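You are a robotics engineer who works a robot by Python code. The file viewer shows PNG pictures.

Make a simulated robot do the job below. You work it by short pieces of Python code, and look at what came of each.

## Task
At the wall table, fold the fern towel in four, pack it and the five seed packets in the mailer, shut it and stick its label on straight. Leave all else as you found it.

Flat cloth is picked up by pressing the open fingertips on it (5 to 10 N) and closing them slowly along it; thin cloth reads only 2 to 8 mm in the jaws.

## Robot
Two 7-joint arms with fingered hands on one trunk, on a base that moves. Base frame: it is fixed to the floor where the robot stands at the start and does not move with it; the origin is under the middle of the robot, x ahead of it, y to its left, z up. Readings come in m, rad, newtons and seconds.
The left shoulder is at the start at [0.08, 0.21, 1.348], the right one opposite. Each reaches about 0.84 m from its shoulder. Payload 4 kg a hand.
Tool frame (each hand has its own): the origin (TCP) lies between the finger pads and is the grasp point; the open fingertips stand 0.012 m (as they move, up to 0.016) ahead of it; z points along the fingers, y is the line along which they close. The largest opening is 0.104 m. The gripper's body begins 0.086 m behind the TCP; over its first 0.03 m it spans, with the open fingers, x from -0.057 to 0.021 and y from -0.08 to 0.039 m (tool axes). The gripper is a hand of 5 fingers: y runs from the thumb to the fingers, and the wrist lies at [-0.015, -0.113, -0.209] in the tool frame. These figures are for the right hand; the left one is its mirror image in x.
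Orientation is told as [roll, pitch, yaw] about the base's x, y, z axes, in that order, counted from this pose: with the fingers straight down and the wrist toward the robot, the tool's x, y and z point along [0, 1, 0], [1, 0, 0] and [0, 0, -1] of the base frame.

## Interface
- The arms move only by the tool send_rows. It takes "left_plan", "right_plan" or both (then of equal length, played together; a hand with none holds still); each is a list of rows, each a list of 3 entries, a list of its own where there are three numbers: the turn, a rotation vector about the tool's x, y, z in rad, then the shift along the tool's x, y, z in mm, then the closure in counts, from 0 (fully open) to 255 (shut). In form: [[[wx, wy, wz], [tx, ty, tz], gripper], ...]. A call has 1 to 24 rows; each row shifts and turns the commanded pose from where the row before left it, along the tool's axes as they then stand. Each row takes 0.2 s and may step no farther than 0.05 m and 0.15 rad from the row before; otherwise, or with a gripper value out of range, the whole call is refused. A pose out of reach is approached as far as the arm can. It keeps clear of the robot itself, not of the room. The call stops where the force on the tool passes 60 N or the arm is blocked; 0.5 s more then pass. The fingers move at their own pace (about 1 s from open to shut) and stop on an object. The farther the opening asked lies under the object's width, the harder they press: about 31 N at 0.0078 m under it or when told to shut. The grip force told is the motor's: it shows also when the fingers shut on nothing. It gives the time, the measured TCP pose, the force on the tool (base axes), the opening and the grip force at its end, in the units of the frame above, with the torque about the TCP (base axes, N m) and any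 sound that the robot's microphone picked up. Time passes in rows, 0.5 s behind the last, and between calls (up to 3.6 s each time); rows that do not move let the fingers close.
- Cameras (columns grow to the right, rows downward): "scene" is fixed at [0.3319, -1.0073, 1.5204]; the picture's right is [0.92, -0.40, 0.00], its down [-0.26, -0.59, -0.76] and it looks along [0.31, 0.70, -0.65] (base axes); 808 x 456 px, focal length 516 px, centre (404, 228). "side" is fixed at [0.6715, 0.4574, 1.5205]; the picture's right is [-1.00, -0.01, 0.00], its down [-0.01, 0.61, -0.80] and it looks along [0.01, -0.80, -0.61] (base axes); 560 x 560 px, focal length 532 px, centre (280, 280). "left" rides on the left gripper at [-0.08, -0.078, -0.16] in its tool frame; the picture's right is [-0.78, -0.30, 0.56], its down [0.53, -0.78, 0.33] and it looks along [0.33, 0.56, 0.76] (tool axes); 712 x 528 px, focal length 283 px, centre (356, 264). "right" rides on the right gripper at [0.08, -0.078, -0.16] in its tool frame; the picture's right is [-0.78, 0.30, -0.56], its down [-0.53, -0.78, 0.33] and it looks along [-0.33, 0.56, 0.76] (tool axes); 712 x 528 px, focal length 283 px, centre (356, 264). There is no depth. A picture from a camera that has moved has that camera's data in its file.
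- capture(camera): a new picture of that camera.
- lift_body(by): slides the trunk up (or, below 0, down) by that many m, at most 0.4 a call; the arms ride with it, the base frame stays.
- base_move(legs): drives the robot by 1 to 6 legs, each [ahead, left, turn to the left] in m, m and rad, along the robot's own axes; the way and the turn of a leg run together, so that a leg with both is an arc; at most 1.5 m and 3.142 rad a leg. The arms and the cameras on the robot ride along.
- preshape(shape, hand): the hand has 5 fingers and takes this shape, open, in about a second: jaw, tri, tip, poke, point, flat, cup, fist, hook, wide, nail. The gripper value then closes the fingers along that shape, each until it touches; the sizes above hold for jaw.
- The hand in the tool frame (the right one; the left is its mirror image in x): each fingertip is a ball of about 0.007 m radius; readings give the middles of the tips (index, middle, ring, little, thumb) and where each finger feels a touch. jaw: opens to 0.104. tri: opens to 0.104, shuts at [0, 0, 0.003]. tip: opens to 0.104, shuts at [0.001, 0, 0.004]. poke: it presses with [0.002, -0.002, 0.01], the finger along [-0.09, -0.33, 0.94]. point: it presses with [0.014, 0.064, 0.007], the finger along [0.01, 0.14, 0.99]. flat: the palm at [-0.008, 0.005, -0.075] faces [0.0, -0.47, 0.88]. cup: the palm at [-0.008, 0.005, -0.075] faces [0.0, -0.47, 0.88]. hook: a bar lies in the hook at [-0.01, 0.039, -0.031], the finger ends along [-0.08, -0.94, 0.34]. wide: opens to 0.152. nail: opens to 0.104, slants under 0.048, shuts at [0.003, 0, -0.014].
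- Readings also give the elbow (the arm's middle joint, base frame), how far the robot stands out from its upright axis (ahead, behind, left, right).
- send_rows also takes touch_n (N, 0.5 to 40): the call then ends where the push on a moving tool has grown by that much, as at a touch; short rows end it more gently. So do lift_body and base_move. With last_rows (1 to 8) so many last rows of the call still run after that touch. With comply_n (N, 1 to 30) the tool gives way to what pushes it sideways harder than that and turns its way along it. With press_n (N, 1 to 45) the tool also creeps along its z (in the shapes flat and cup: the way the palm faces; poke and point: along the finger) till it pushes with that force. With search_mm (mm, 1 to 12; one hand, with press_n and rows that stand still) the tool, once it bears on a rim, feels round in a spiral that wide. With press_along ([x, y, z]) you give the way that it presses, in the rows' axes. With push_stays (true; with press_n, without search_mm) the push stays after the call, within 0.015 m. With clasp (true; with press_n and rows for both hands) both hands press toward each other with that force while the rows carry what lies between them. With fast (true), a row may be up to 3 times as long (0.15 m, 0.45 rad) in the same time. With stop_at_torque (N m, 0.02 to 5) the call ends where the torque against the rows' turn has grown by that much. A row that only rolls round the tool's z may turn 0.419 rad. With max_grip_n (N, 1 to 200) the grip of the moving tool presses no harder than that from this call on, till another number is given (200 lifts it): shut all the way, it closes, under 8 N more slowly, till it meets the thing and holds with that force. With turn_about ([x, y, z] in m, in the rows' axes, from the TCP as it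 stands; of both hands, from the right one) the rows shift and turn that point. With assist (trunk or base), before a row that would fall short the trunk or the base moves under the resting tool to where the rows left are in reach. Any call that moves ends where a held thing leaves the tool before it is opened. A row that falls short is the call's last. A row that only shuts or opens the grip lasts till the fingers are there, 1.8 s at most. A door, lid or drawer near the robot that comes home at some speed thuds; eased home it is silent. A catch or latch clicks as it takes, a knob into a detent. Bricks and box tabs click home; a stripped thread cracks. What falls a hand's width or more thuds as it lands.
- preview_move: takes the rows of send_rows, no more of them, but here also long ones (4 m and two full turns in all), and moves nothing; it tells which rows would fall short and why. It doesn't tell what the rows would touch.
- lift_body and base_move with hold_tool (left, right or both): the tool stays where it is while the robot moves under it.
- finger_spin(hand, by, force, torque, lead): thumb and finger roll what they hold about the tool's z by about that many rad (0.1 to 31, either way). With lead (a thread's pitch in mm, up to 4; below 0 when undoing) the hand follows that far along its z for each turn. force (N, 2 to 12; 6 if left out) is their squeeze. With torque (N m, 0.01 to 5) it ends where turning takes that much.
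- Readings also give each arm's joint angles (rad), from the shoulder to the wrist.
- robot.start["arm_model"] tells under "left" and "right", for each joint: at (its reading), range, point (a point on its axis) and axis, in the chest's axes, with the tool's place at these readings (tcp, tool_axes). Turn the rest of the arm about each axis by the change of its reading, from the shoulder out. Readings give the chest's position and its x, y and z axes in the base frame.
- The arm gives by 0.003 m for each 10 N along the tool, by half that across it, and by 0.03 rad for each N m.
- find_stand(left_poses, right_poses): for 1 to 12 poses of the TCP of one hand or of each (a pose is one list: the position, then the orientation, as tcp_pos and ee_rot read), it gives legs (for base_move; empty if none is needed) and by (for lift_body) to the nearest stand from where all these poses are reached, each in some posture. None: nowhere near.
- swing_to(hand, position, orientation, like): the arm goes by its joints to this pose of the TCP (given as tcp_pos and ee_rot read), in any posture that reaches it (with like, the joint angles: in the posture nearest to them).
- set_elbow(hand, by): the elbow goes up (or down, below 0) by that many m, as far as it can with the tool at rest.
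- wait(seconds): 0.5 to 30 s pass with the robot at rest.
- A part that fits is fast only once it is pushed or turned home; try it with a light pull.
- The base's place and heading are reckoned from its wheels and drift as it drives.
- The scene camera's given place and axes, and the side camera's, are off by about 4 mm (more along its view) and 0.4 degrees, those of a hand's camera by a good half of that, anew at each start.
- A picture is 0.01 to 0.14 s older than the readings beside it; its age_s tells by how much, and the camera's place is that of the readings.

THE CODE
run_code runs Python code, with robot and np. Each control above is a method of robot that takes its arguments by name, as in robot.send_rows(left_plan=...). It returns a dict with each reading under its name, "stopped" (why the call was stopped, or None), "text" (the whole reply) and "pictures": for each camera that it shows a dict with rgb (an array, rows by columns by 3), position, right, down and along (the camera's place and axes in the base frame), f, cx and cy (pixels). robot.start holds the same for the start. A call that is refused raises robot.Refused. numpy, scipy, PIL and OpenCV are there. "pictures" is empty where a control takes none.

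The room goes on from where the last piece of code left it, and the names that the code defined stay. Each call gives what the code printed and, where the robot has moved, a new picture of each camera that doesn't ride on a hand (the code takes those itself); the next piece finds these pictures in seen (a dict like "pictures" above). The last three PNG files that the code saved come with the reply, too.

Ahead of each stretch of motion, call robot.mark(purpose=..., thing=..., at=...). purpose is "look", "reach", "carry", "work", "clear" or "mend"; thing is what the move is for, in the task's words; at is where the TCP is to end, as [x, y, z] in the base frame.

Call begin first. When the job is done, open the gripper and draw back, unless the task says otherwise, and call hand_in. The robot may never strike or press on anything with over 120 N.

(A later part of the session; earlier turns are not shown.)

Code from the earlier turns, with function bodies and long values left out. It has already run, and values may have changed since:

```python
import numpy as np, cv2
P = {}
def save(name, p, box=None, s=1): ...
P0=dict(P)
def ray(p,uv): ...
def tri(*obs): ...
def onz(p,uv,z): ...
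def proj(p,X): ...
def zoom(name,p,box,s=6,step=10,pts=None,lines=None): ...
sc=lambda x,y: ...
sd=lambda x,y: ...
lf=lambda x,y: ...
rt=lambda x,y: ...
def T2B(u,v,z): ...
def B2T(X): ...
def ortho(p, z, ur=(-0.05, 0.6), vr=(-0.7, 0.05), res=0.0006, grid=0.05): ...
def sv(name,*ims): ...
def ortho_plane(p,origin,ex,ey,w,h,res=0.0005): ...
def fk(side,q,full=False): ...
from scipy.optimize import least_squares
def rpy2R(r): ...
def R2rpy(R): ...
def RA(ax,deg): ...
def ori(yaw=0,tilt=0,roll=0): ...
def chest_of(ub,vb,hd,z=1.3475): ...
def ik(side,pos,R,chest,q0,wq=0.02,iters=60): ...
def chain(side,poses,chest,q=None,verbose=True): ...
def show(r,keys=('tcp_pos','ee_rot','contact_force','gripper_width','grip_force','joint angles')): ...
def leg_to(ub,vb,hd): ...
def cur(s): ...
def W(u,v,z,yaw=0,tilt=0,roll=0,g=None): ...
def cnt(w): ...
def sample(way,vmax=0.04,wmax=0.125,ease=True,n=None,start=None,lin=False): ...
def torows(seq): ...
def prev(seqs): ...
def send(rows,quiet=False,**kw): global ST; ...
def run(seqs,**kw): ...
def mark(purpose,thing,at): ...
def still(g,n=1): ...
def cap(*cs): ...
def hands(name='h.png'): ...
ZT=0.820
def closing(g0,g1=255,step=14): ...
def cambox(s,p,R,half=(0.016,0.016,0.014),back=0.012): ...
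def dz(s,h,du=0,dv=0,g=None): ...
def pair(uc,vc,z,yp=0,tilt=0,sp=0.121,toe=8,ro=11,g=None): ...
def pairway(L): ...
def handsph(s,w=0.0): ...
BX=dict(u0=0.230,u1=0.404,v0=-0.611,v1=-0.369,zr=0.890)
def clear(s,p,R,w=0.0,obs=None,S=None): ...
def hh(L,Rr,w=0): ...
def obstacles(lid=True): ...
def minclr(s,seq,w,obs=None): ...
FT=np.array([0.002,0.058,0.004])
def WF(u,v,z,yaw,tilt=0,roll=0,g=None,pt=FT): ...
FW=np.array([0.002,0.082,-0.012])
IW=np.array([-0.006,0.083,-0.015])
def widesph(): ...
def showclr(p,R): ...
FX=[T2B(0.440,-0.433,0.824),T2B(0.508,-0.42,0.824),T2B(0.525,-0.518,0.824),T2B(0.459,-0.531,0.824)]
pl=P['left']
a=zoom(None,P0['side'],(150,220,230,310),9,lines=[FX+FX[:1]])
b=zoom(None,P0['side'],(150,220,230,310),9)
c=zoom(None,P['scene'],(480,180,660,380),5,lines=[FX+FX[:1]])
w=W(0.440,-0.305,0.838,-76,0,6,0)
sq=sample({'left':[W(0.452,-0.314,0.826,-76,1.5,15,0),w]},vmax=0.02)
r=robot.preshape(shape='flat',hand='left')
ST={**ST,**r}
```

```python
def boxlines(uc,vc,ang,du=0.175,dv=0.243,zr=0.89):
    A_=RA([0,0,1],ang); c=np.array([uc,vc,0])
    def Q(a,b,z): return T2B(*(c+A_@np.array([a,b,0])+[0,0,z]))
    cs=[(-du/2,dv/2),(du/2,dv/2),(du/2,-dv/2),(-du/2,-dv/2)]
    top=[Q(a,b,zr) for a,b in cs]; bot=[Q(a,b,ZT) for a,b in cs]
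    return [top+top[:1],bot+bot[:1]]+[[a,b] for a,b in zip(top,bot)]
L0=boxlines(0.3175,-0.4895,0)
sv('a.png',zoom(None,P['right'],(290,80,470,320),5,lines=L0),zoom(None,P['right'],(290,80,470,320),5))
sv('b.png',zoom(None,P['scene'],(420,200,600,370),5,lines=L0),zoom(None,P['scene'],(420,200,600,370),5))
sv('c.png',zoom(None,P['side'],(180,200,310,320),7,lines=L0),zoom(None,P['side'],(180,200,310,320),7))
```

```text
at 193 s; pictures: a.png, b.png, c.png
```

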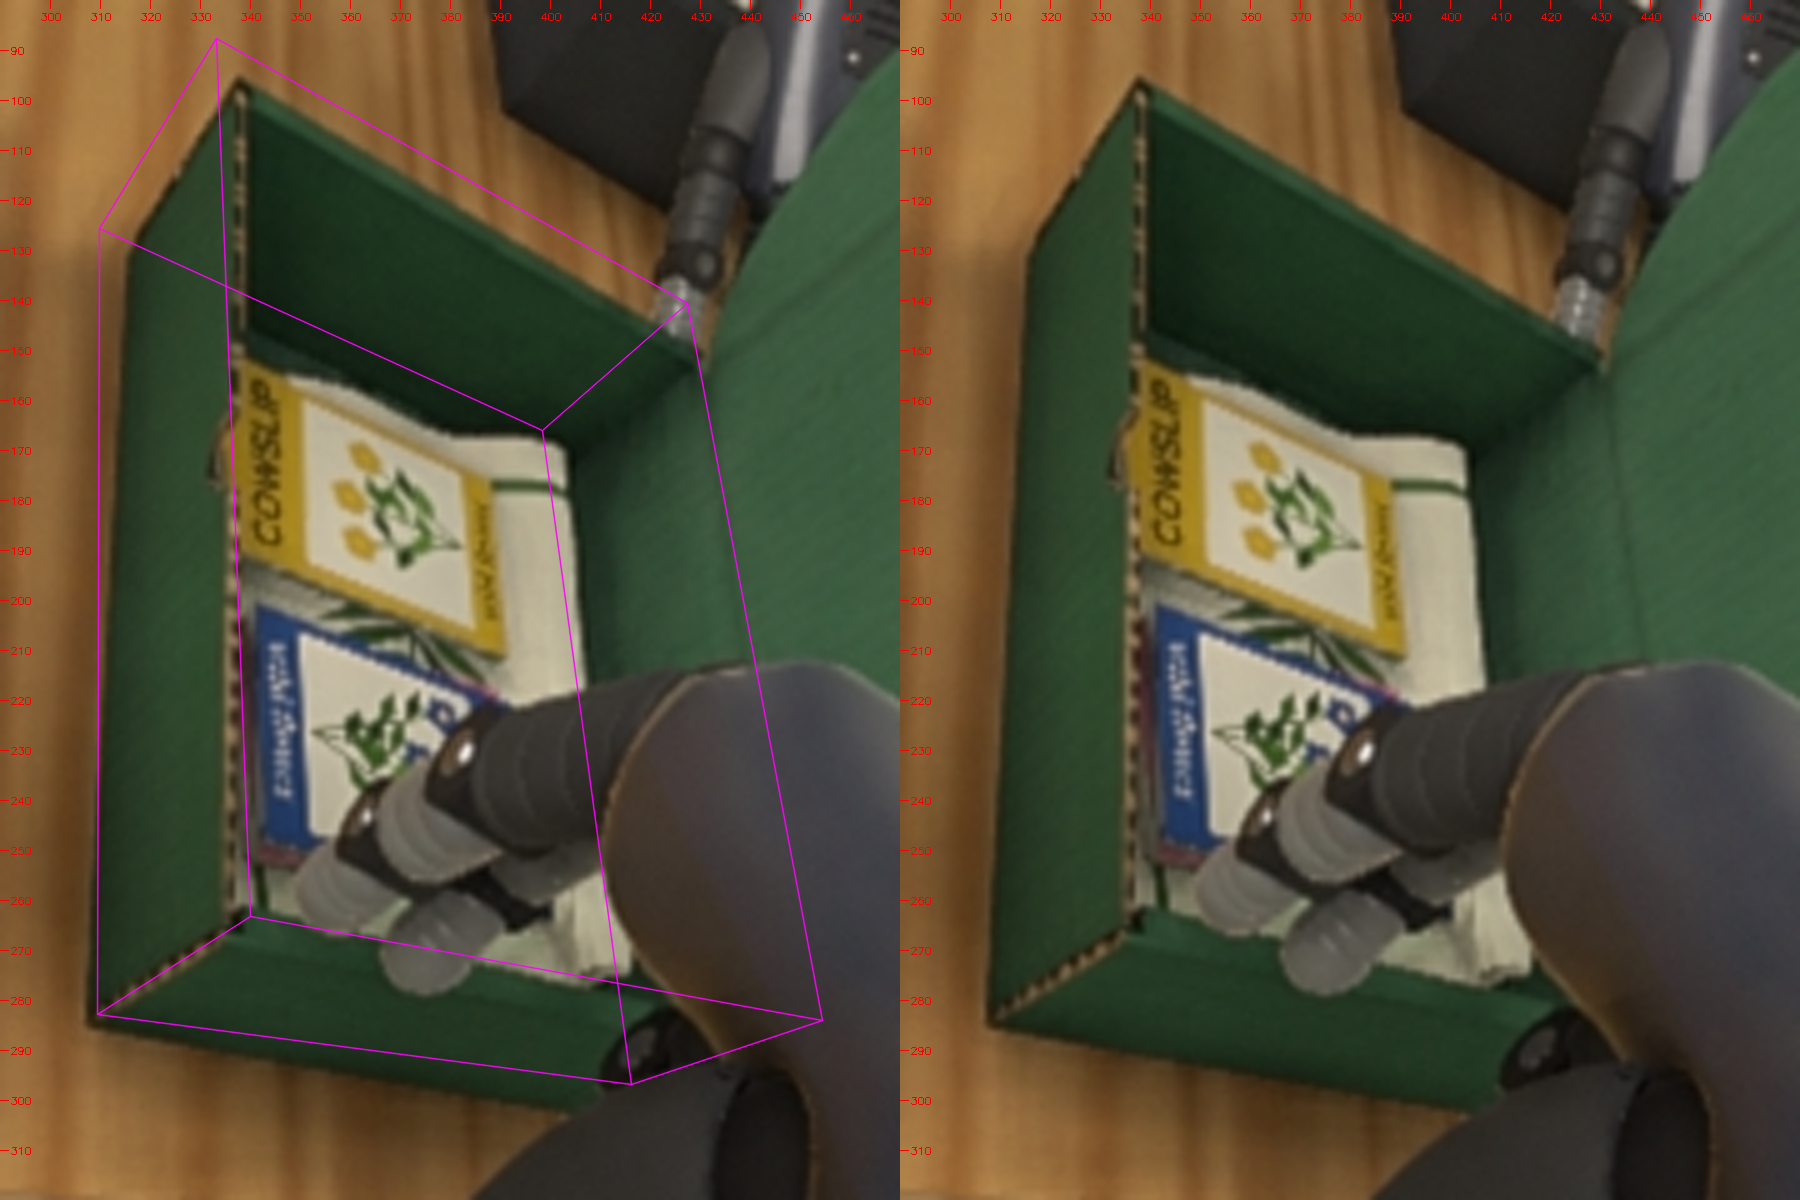

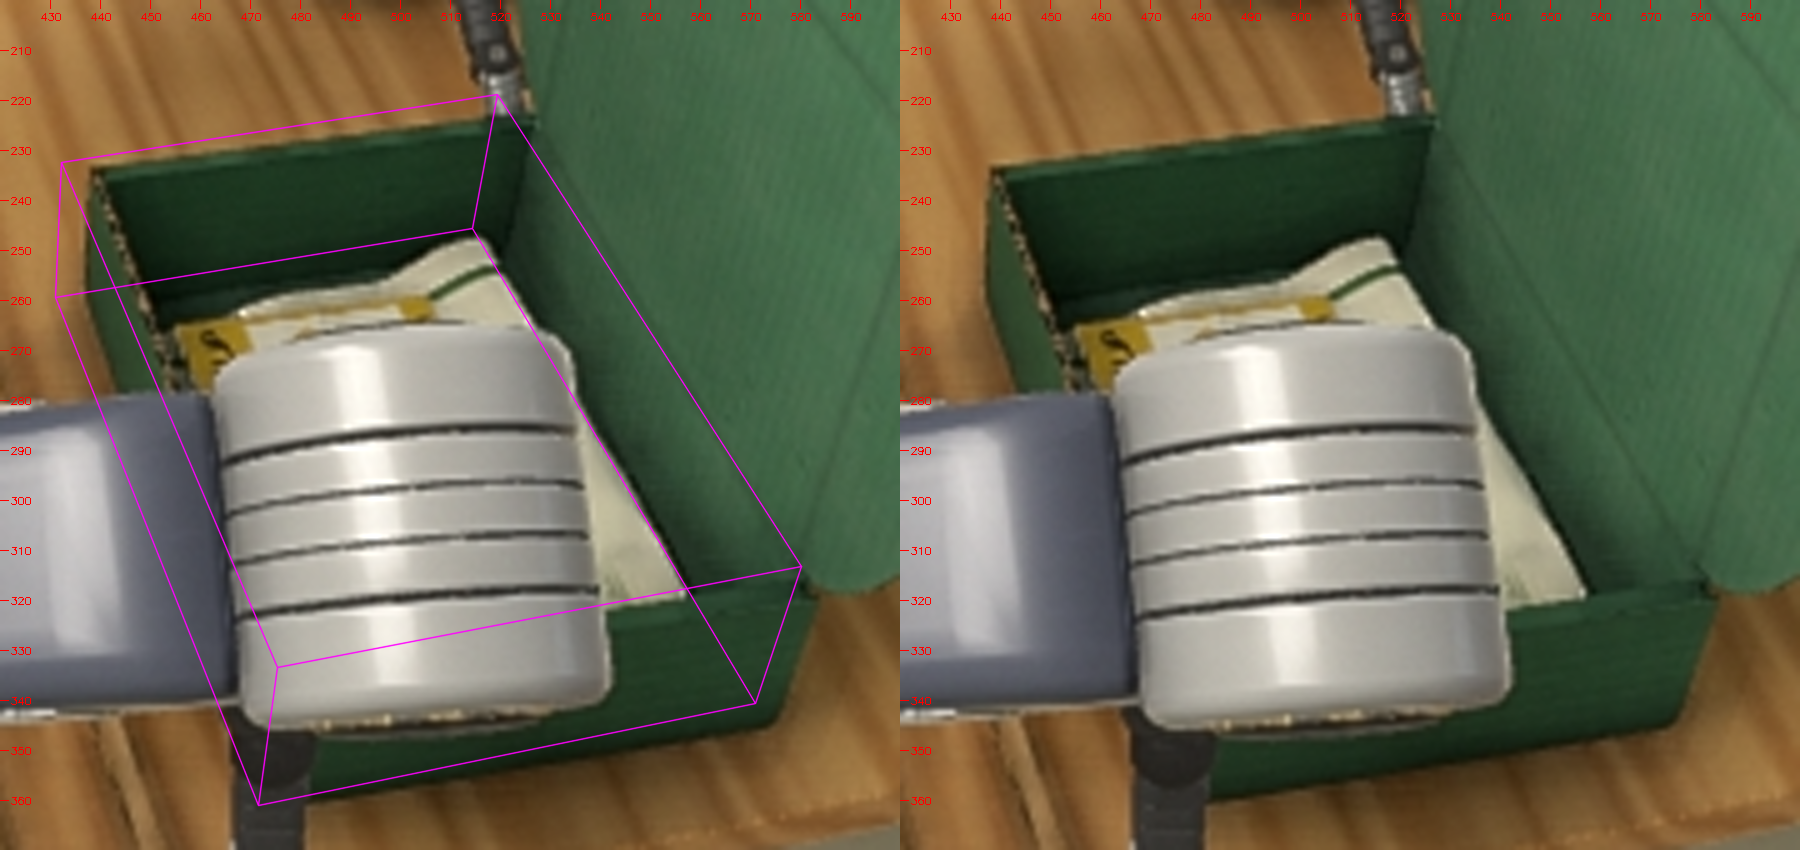

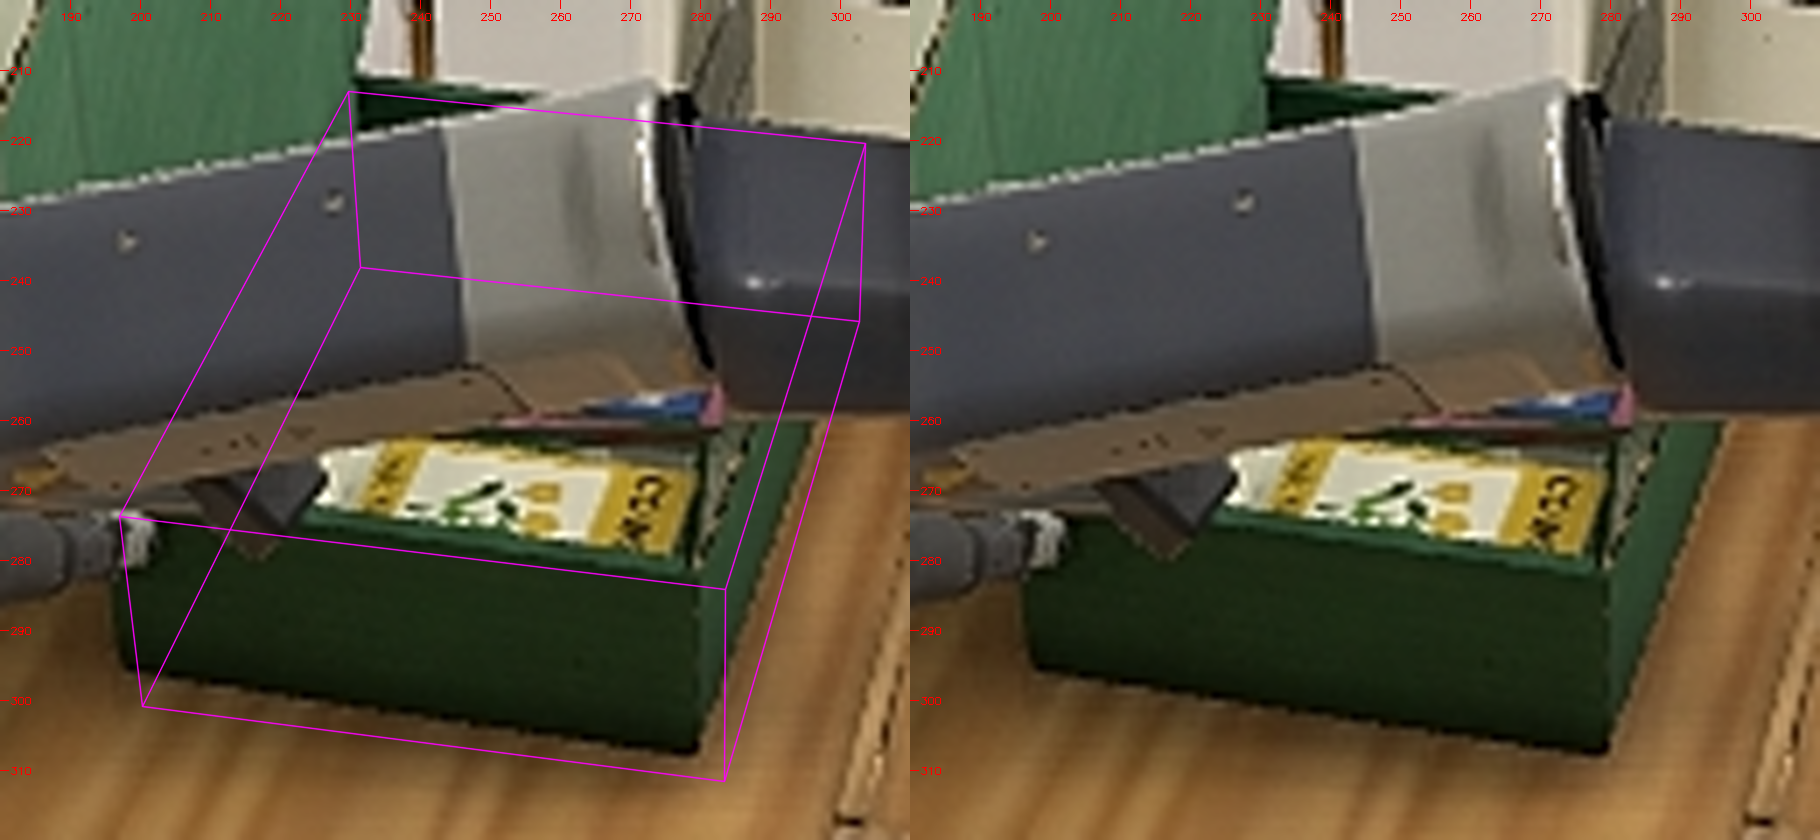

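```python
r=robot.capture(camera='right'); P['right']=r['pictures']['right']
print(r['text'])
cap('side','scene','left')
def fitbox(obs,x0=(0.32,-0.5,0),du=0.175,dv=0.243,zr=0.89):
    cs={'fl':(-du/2,dv/2),'bl':(du/2,dv/2),'br':(du/2,-dv/2),'fr':(-du/2,-dv/2)}
    def res(x):
        A_=RA([0,0,1],x[2]); o=[]
        for cam,nm,top,uv in obs:
            q=A_@np.array([*cs[nm],0])+[x[0],x[1],zr if top else ZT]
            o+=list(proj(cam,T2B(*q))-uv)
        return np.array(o)
    s=least_squares(res,x0); return np.round(s.x,4),np.round(s.fun,1)
ob=[(P['right'],'fl',1,(338,95.5)),(P['right'],'fl',0,(316,130)),(P['right'],'fr',0,(307.5,285)),(P['right'],'bl',1,(430.5,151)),
    (P['scene'],'fl',1,(438.3,233.5)),(P['scene'],'bl',1,(527,222.5)),(P['scene'],'br',1,(583,318.5)),(P['scene'],'br',0,(575,344.5)),
    (P['side'],'fl',0,(279.5,307.3)),(P['side'],'bl',0,(197,295)),(P['side'],'fl',1,(280,281))]
print(fitbox(ob))
sv('h.png',P['left']['rgb'],P['right']['rgb'])
```

```text
taken
(array([ 0.3214, -0.4984, -2.5131]), array([ 1.6, -1.5, -0.4,  0.9,  0.9,  1.7,  2. , -2.1, -0.5, -0.1, -0.5, -0.2,  0.2,  0.8, -1.3,  2.4, -0.1,  2. ,  1. ,  1.5, -0.6,  0.9]))
at 193 s; pictures: h.png
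```

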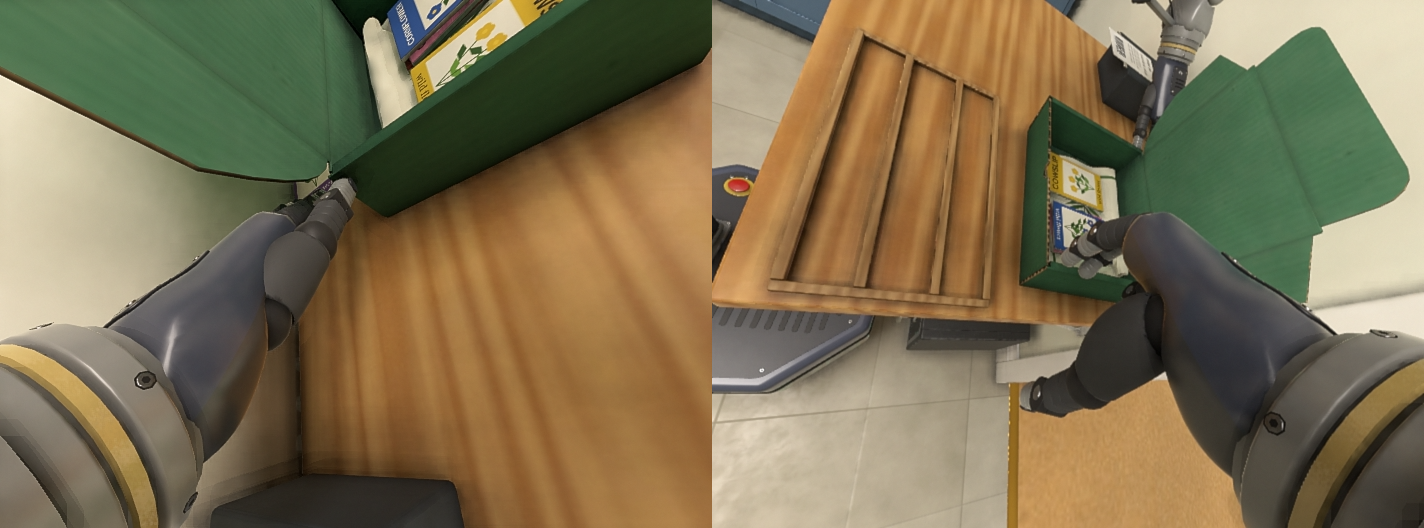

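```python
TT=np.array([0.0,0.0493,0.004])  # between index and middle tips, tri at this opening
way=[WF(0.252,-0.56,0.935,35,pt=TT),WF(0.258,-0.478,0.905,14,pt=TT),WF(0.257,-0.472,0.866,10,pt=TT)]
sq=sample({'right':way},vmax=0.035)
t=prev(sq)
print([hh(cur('left'),x[:2],0.08) for x in sq['right']])
print([tuple(np.round(B2T(x[0]+x[1]@TT),3)) for x in sq['right']])
w2=WF(0.2195,-0.472,0.866,10,pt=TT)
sq2=sample({'right':way+[w2]},vmax=0.035); t=prev(sq2)
# rack's back rail
for z in (0.820,0.828):
    print(z,[np.round(B2T(onz(P['right'],uv,z)),4) for uv in [(285.5,97),(278.5,303)]])
sv('a.png',zoom(None,P['right'],(240,80,360,320),4))
```

```text
preview 11 rows: every row is in reach
[0.339, 0.333, 0.32, 0.305, 0.29, 0.274, 0.254, 0.229, 0.208, 0.198, 0.193, 0.193]
[(np.float64(0.222), np.float64(-0.633), np.float64(0.947)), (np.float64(0.226), np.float64(-0.627), np.float64(0.947)), (np.float64(0.234), np.float64(-0.615), np.float64(0.946)), (np.float64(0.241), np.float64(-0.6), np.float64(0.944)), (np.float64(0.246), np.float64(-0.584), np.float64(0.94)), (np.float64(0.251), np.float64(-0.567), np.float64(0.937)), (np.float64(0.254), np.float64(-0.545), np.float64(0.932)), (np.float64(0.256), np.float64(-0.516), np.float64(0.925)), (np.float64(0.258), np.float64(-0.49), np.float64(0.915)), (np.float64(0.258), np.float64(-0.476), np.float64(0.901)), (np.float64(0.257), np.float64(-0.472), np.float64(0.878)), (np.float64(0.257), np.float64(-0.472), np.float64(0.866))]
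preview 12 rows: every row is in reach
0.82 [array([ 0.1915, -0.3344,  0.82  ]), array([ 0.1941, -0.6381,  0.82  ])]
0.828 [array([ 0.1888, -0.3448,  0.828 ]), array([ 0.1913, -0.6401,  0.828 ])]
at 193 s; pictures: scene, side, a.png
```

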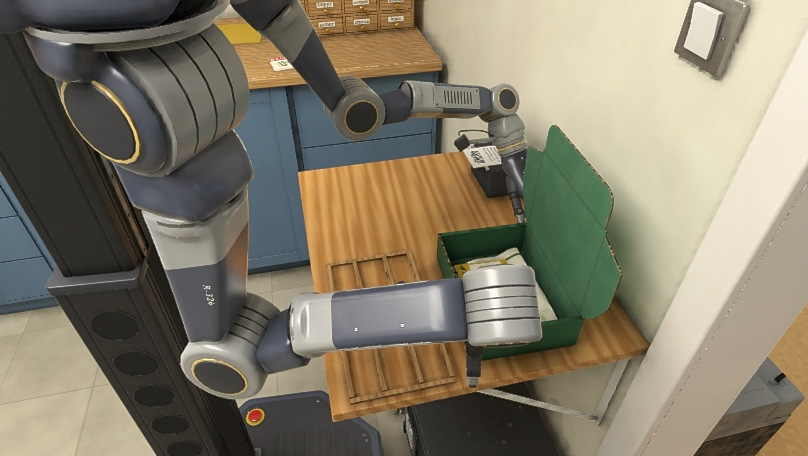

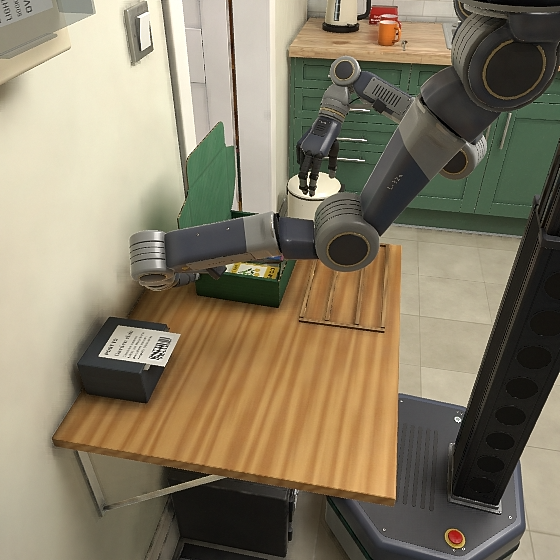

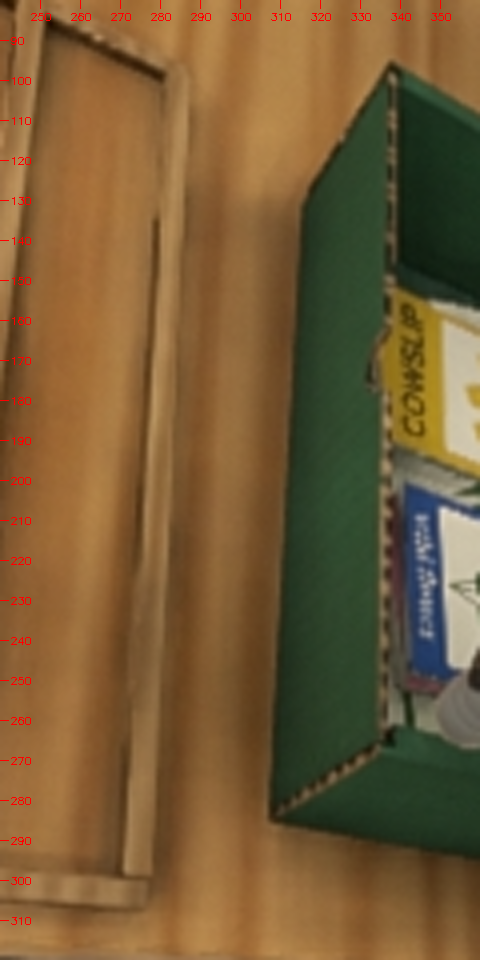

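```python
mark('reach','mailer',way[-1][0])
r=run(sq,quiet=True)
print(r['stopped'],r['right_touch'],r['right_contact_force'])
w2=WF(0.2185,-0.472,0.866,10,pt=TT)
mark('work','mailer',w2[0])
r=run(sample({'right':[w2]},vmax=0.012))
print(r['left_fingertips'],r['left_touch'],r['right_touch'])
cap('side','left','right','scene')
sv('h.png',P['left']['rgb'],P['right']['rgb'])
```

```text
Traceback (most recent call last):
  File "code75", line 3, in <module>
    print(r['stopped'],r['right_touch'],r['right_contact_force'])
                       ~^^^^^^^^^^^^^^^
KeyError: 'right_touch'
at 196 s; pictures: scene, side
```

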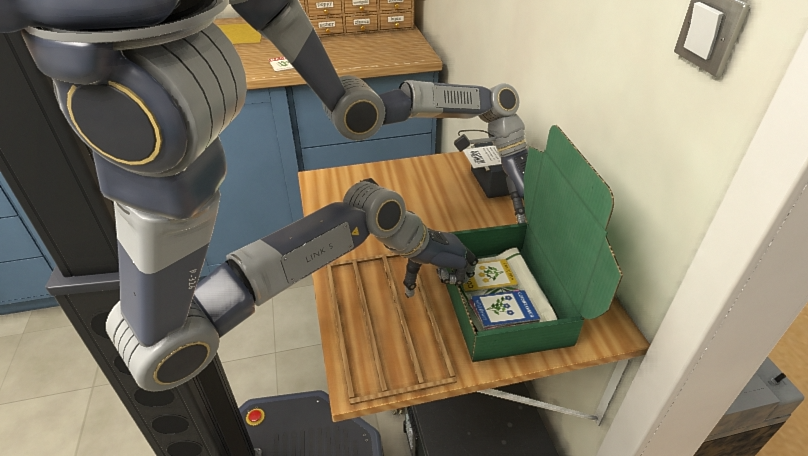

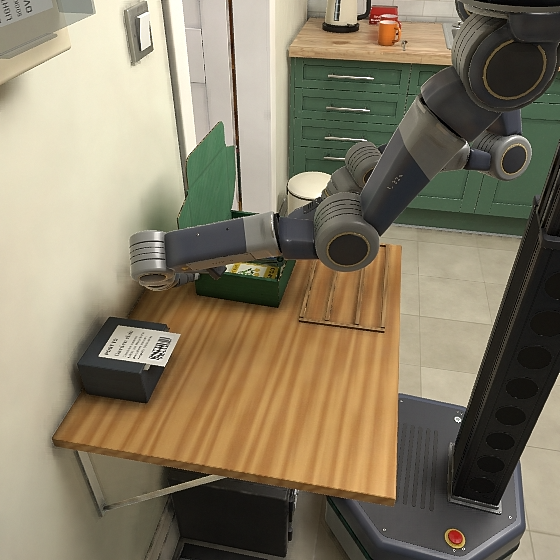

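```python
w2=WF(0.2185,-0.472,0.866,10,pt=TT)
mark('work','mailer',w2[0])
r=run(sample({'right':[w2]},vmax=0.012))
print(r['left_fingertips'],r.get('left_touch'),r.get('right_touch'))
cap('side','left','right','scene')
sv('h.png',P['left']['rgb'],P['right']['rgb'])
```

```text
t 197.8 stopped None
left T [ 0.4399 -0.3043  0.8361] rot [0.105, -0.002, -1.507] F [0.4, -0.3, -0.3] w 0.0 g 0.0 q [0.182, 0.644, 0.098, 0.696, 0.616, -1.251, -1.714]
right T [ 0.171  -0.4826  0.8686] rot [-0.004, 0.003, -0.008] F [-0.2, 0.1, 0.6] w 0.0835 g 0.1 q [0.288, -0.393, -0.855, 1.778, -0.515, -0.902, 0.368]
[[-0.011, 0.0947, -0.0207], [0.0106, 0.1062, -0.0194], [0.0326, 0.0974, -0.0242], [0.0548, 0.0736, -0.0342], [-0.0407, 0.0562, -0.0476]] None [[0.0113, 0.0427, -0.0168], None, None, None, None]
at 198 s; pictures: scene, side, h.png
```

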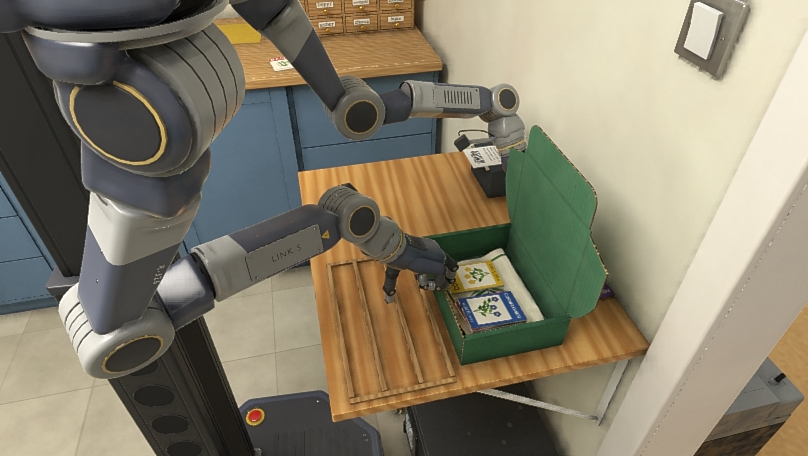

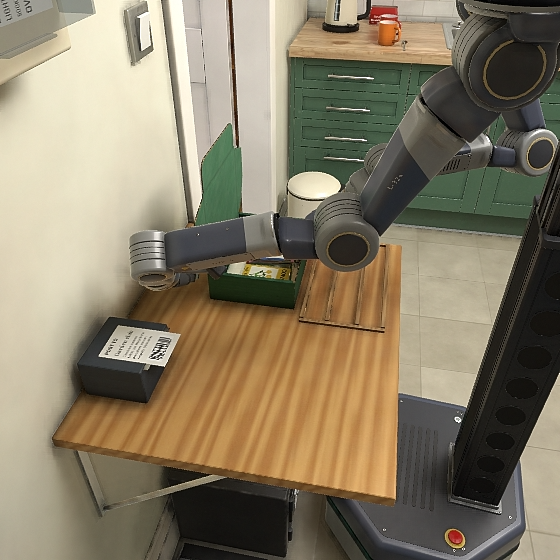

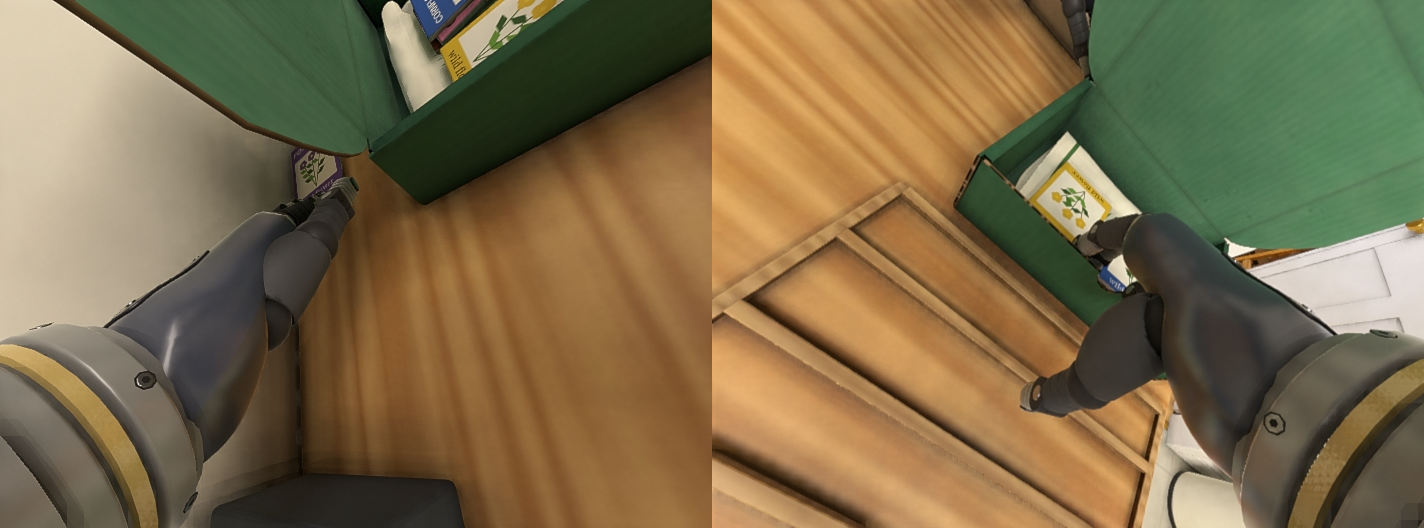

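```python
L0=boxlines(0.295,-0.498,-1)
sv('a.png',zoom(None,P['left'],(270,120,450,230),8,lines=L0))
sv('b.png',zoom(None,P['scene'],(410,200,630,380),6,lines=L0))
sv('c.png',zoom(None,P['side'],(190,200,320,320),6,lines=L0),zoom(None,P['right'],(230,60,400,230),720/170,lines=L0))
```

```text
at 198 s; pictures: a.png, b.png, c.png
```

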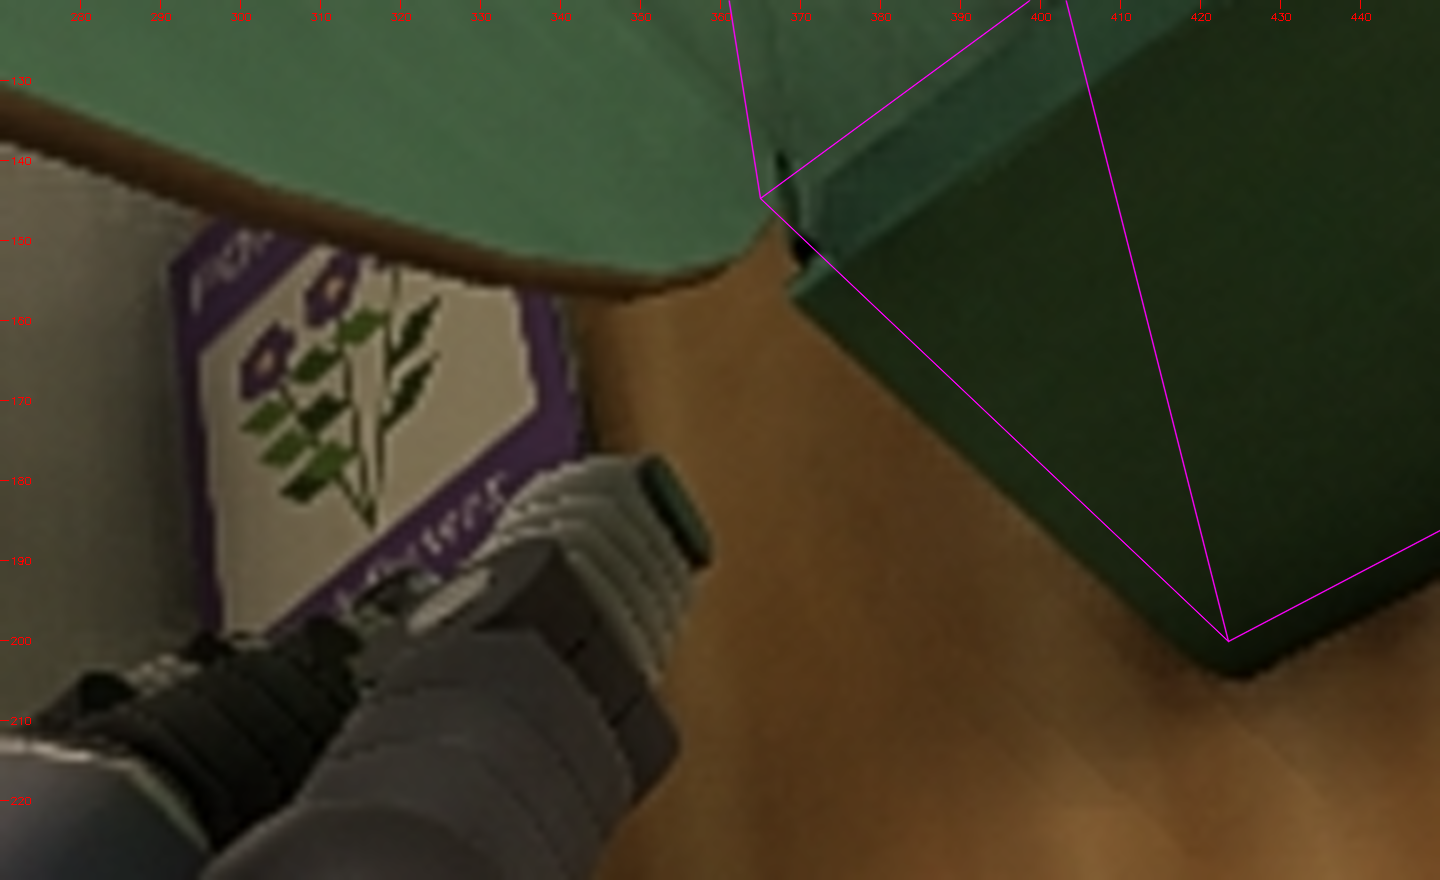

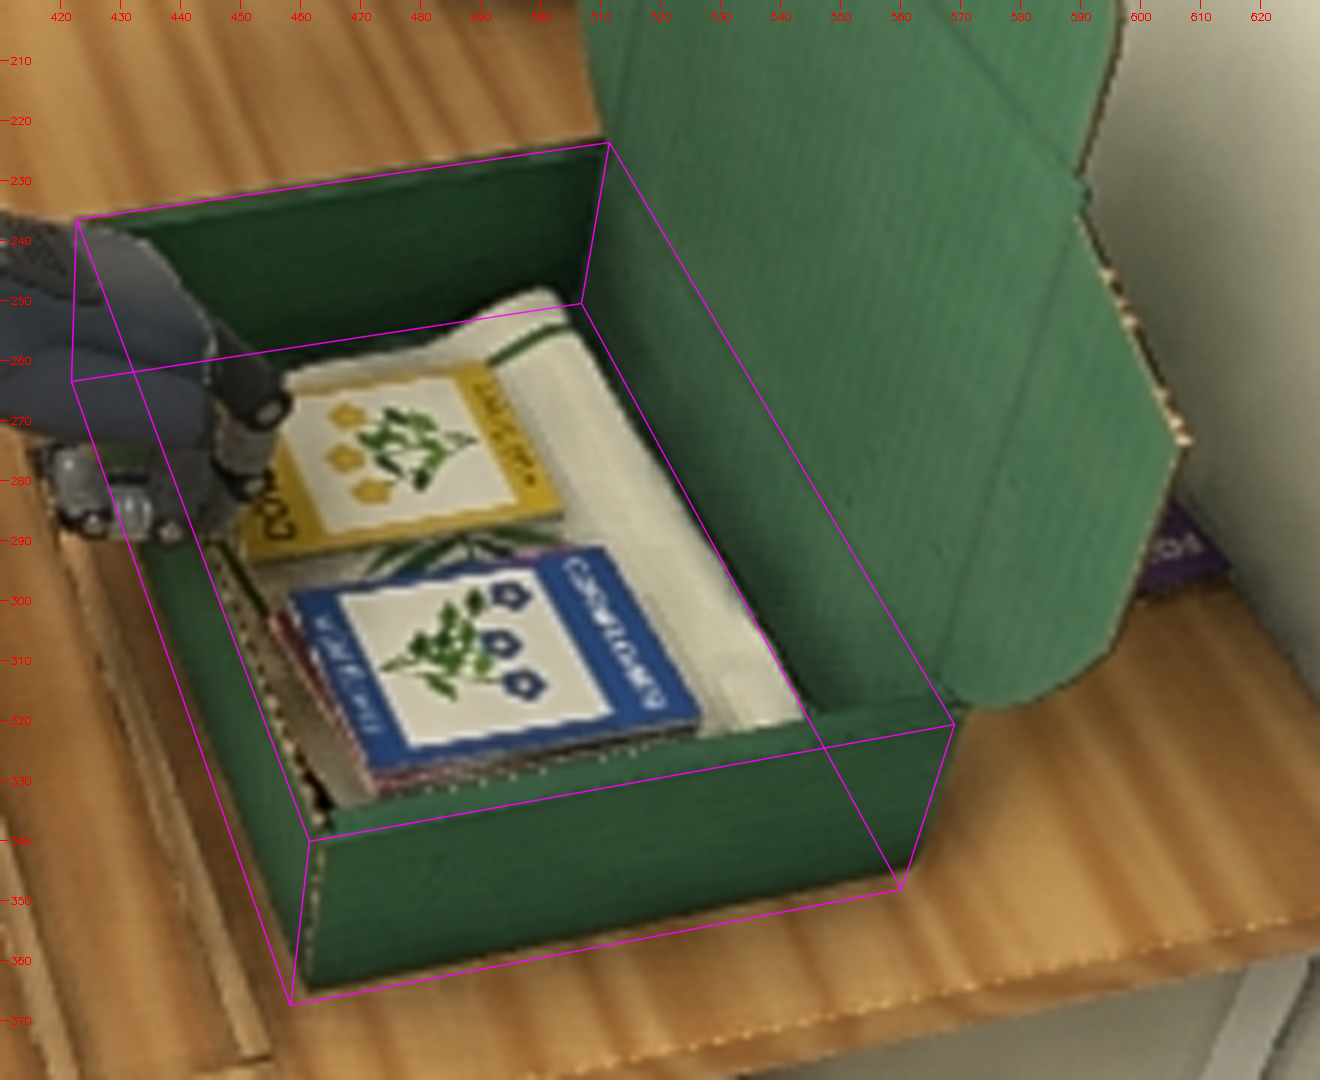

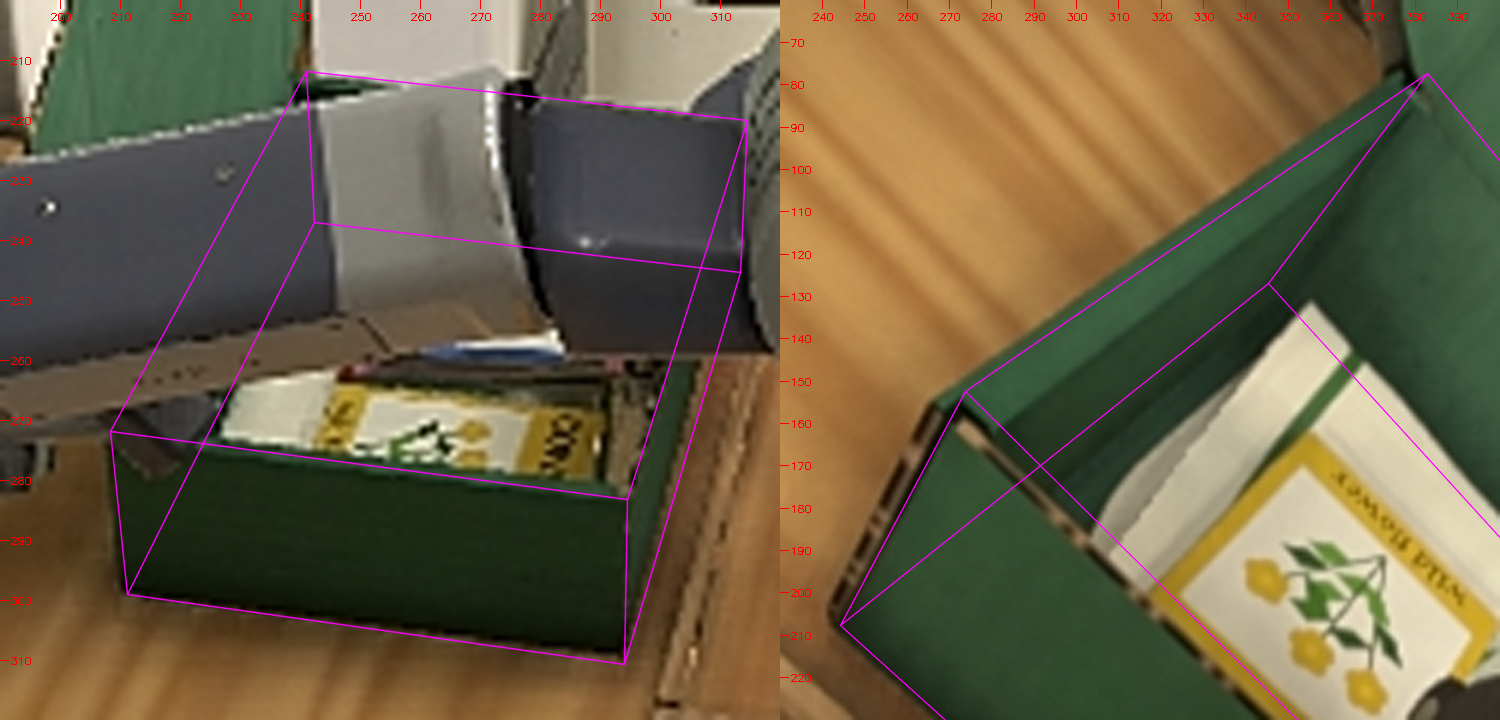

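```python
pl=P['left']
for nm,uv in [('far-right',(291.2,153)),('far edge',(295.3,198)),('near edge',(338.5,157)),('near edge',(342.7,176)),('panel near-left',(337,171)),('panel far-right',(295,164))]:
    print(nm,np.round(B2T(onz(pl,uv,0.824)),4))
print('scene far-right',np.round(B2T(onz(P['scene'],(615,294),0.824)),4))
ob=[(P['right'],'fl',1,(267,154)),(P['right'],'fl',0,(241,205)),(P['left'],'bl',1,(368.3,156.5)),(P['left'],'bl',0,(425,205)),
    (P['scene'],'fr',0,(461,365.5)),(P['scene'],'bl',1,(511.5,222.5)),(P['scene'],'br',1,(571,318)),(P['scene'],'br',0,(562.5,344.5)),
    (P['side'],'fl',0,(294,309)),(P['side'],'bl',0,(210,299)),(P['side'],'fl',1,(294.5,282))]
print(fitbox(ob))
def flatsph():
    S=[]
    for tip,mcp in [((-0.011,0.0947,-0.0207),(-0.012,0.024,-0.068)),((0.0106,0.1062,-0.0194),(0.008,0.030,-0.068)),((0.0326,0.0974,-0.0242),(0.028,0.025,-0.07)),((0.0548,0.0736,-0.0342),(0.047,0.016,-0.076))]:
        tip=np.array(tip);mcp=np.array(mcp)
        S+=[(*(tip+(mcp-tip)*a),r_) for a,r_ in [(0,0.007),(0.25,0.008),(0.5,0.009),(0.75,0.009),(1,0.011)]]
    S+=[(-0.0407,0.0562,-0.0476,0.007),(-0.037,0.035,-0.056,0.009),(-0.03,0.01,-0.066,0.012),(-0.02,-0.012,-0.078,0.016),(-0.008,-0.033,-0.088,0.017)]
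    return np.vstack([np.array(S),handsph('left',0)[25:]])
SF=flatsph(); MT=np.array([0.0106,0.1062,-0.0194])
print(BX)
BX.update(u0=0.2085,u1=0.384,v0=-0.616,v1=-0.372)
def sc_(p,R,S=SF,lim=0.02):
    c=clear('left',p,R,S=S); return {k:v for k,v in c.items() if v[0]<lim}
path=[(0.474,-0.41,0.85,-76,0,6),(0.473,-0.46,0.84,-78,-3,3),(0.473,-0.475,0.8315,-78,-4,3),(0.470,-0.44,0.831,-77,-4,3),(0.464,-0.40,0.831,-72,-4,3),(0.456,-0.36,0.831,-63,-4,3),(0.444,-0.325,0.831,-52,-4,3),(0.425,-0.30,0.831,-38,-4,3),(0.39,-0.285,0.831,-25,-4,3),(0.34,-0.27,0.831,-20,-4,3)]
for a in path:
    w=WF(*a,pt=MT); print(a,sc_(w[0],w[1]))
sq=sample({'left':[WF(*a,0,pt=MT) for a in path]},vmax=0.03); t=prev(sq)
```

```text
far-right [ 0.5283 -0.5378  0.824 ]
far edge [ 0.5225 -0.463   0.824 ]
near edge [ 0.4551 -0.4738  0.824 ]
near edge [ 0.4527 -0.4467  0.824 ]
panel near-left [ 0.459  -0.4577  0.824 ]
panel far-right [ 0.5216 -0.5141  0.824 ]
scene far-right [ 0.5297 -0.5364  0.824 ]
(array([ 0.2976, -0.4935,  0.6042]), array([ 3.4, -3.6,  0.5,  1.3, -0.6, -3.6,  1.5,  2.2,  0.5,  0.2, -1.7, -1.1, -0.6, -1.3, -0.9, -0.3,  0.2,  2.3,  0.5,  2.2,  0.3,  1.9]))
{'u0': 0.23, 'u1': 0.405, 'v0': -0.611, 'v1': -0.368, 'zr': 0.89}
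(0.474, -0.41, 0.85, -76, 0, 6) {'back': (0.019, 20), 'lwall': (0.019, 20), 'wall': (0.008, 15), 'dust0': (0.017, 21)}
(0.473, -0.46, 0.84, -78, -3, 3) {'back': (0.015, 22), 'lwall': (0.015, 22), 'wall': (0.006, 15), 'lid': (0.016, 22), 'dust0': (0.015, 22), 'dust1': (0.016, 23)}
(0.473, -0.475, 0.8315, -78, -4, 3) {'back': (0.016, 22), 'lwall': (0.017, 23), 'wall': (0.006, 15), 'lid': (0.017, 22), 'dust0': (0.016, 23), 'dust1': (0.018, 23), 'dust2': (0.018, 35), 'dust3': (0.006, 35)}
(0.47, -0.44, 0.831, -77, -4, 3) {'back': (0.013, 21), 'lwall': (0.013, 21), 'wall': (0.01, 15), 'dust0': (0.013, 22), 'dust1': (0.016, 23)}
(0.464, -0.4, 0.831, -72, -4, 3) {'back': (0.008, 20), 'lwall': (0.008, 20), 'wall': (0.019, 15), 'dust0': (0.016, 21)}
(0.456, -0.36, 0.831, -63, -4, 3) {}
(0.444, -0.325, 0.831, -52, -4, 3) {'printer': (0.009, 25)}
(0.425, -0.3, 0.831, -38, -4, 3) {'printer': (0.015, 18), 'label': (0.014, 25)}
(0.39, -0.285, 0.831, -25, -4, 3) {}
(0.34, -0.27, 0.831, -20, -4, 3) {}
preview 17 rows: every row is in reach
at 198 s; pictures: scene, side
```

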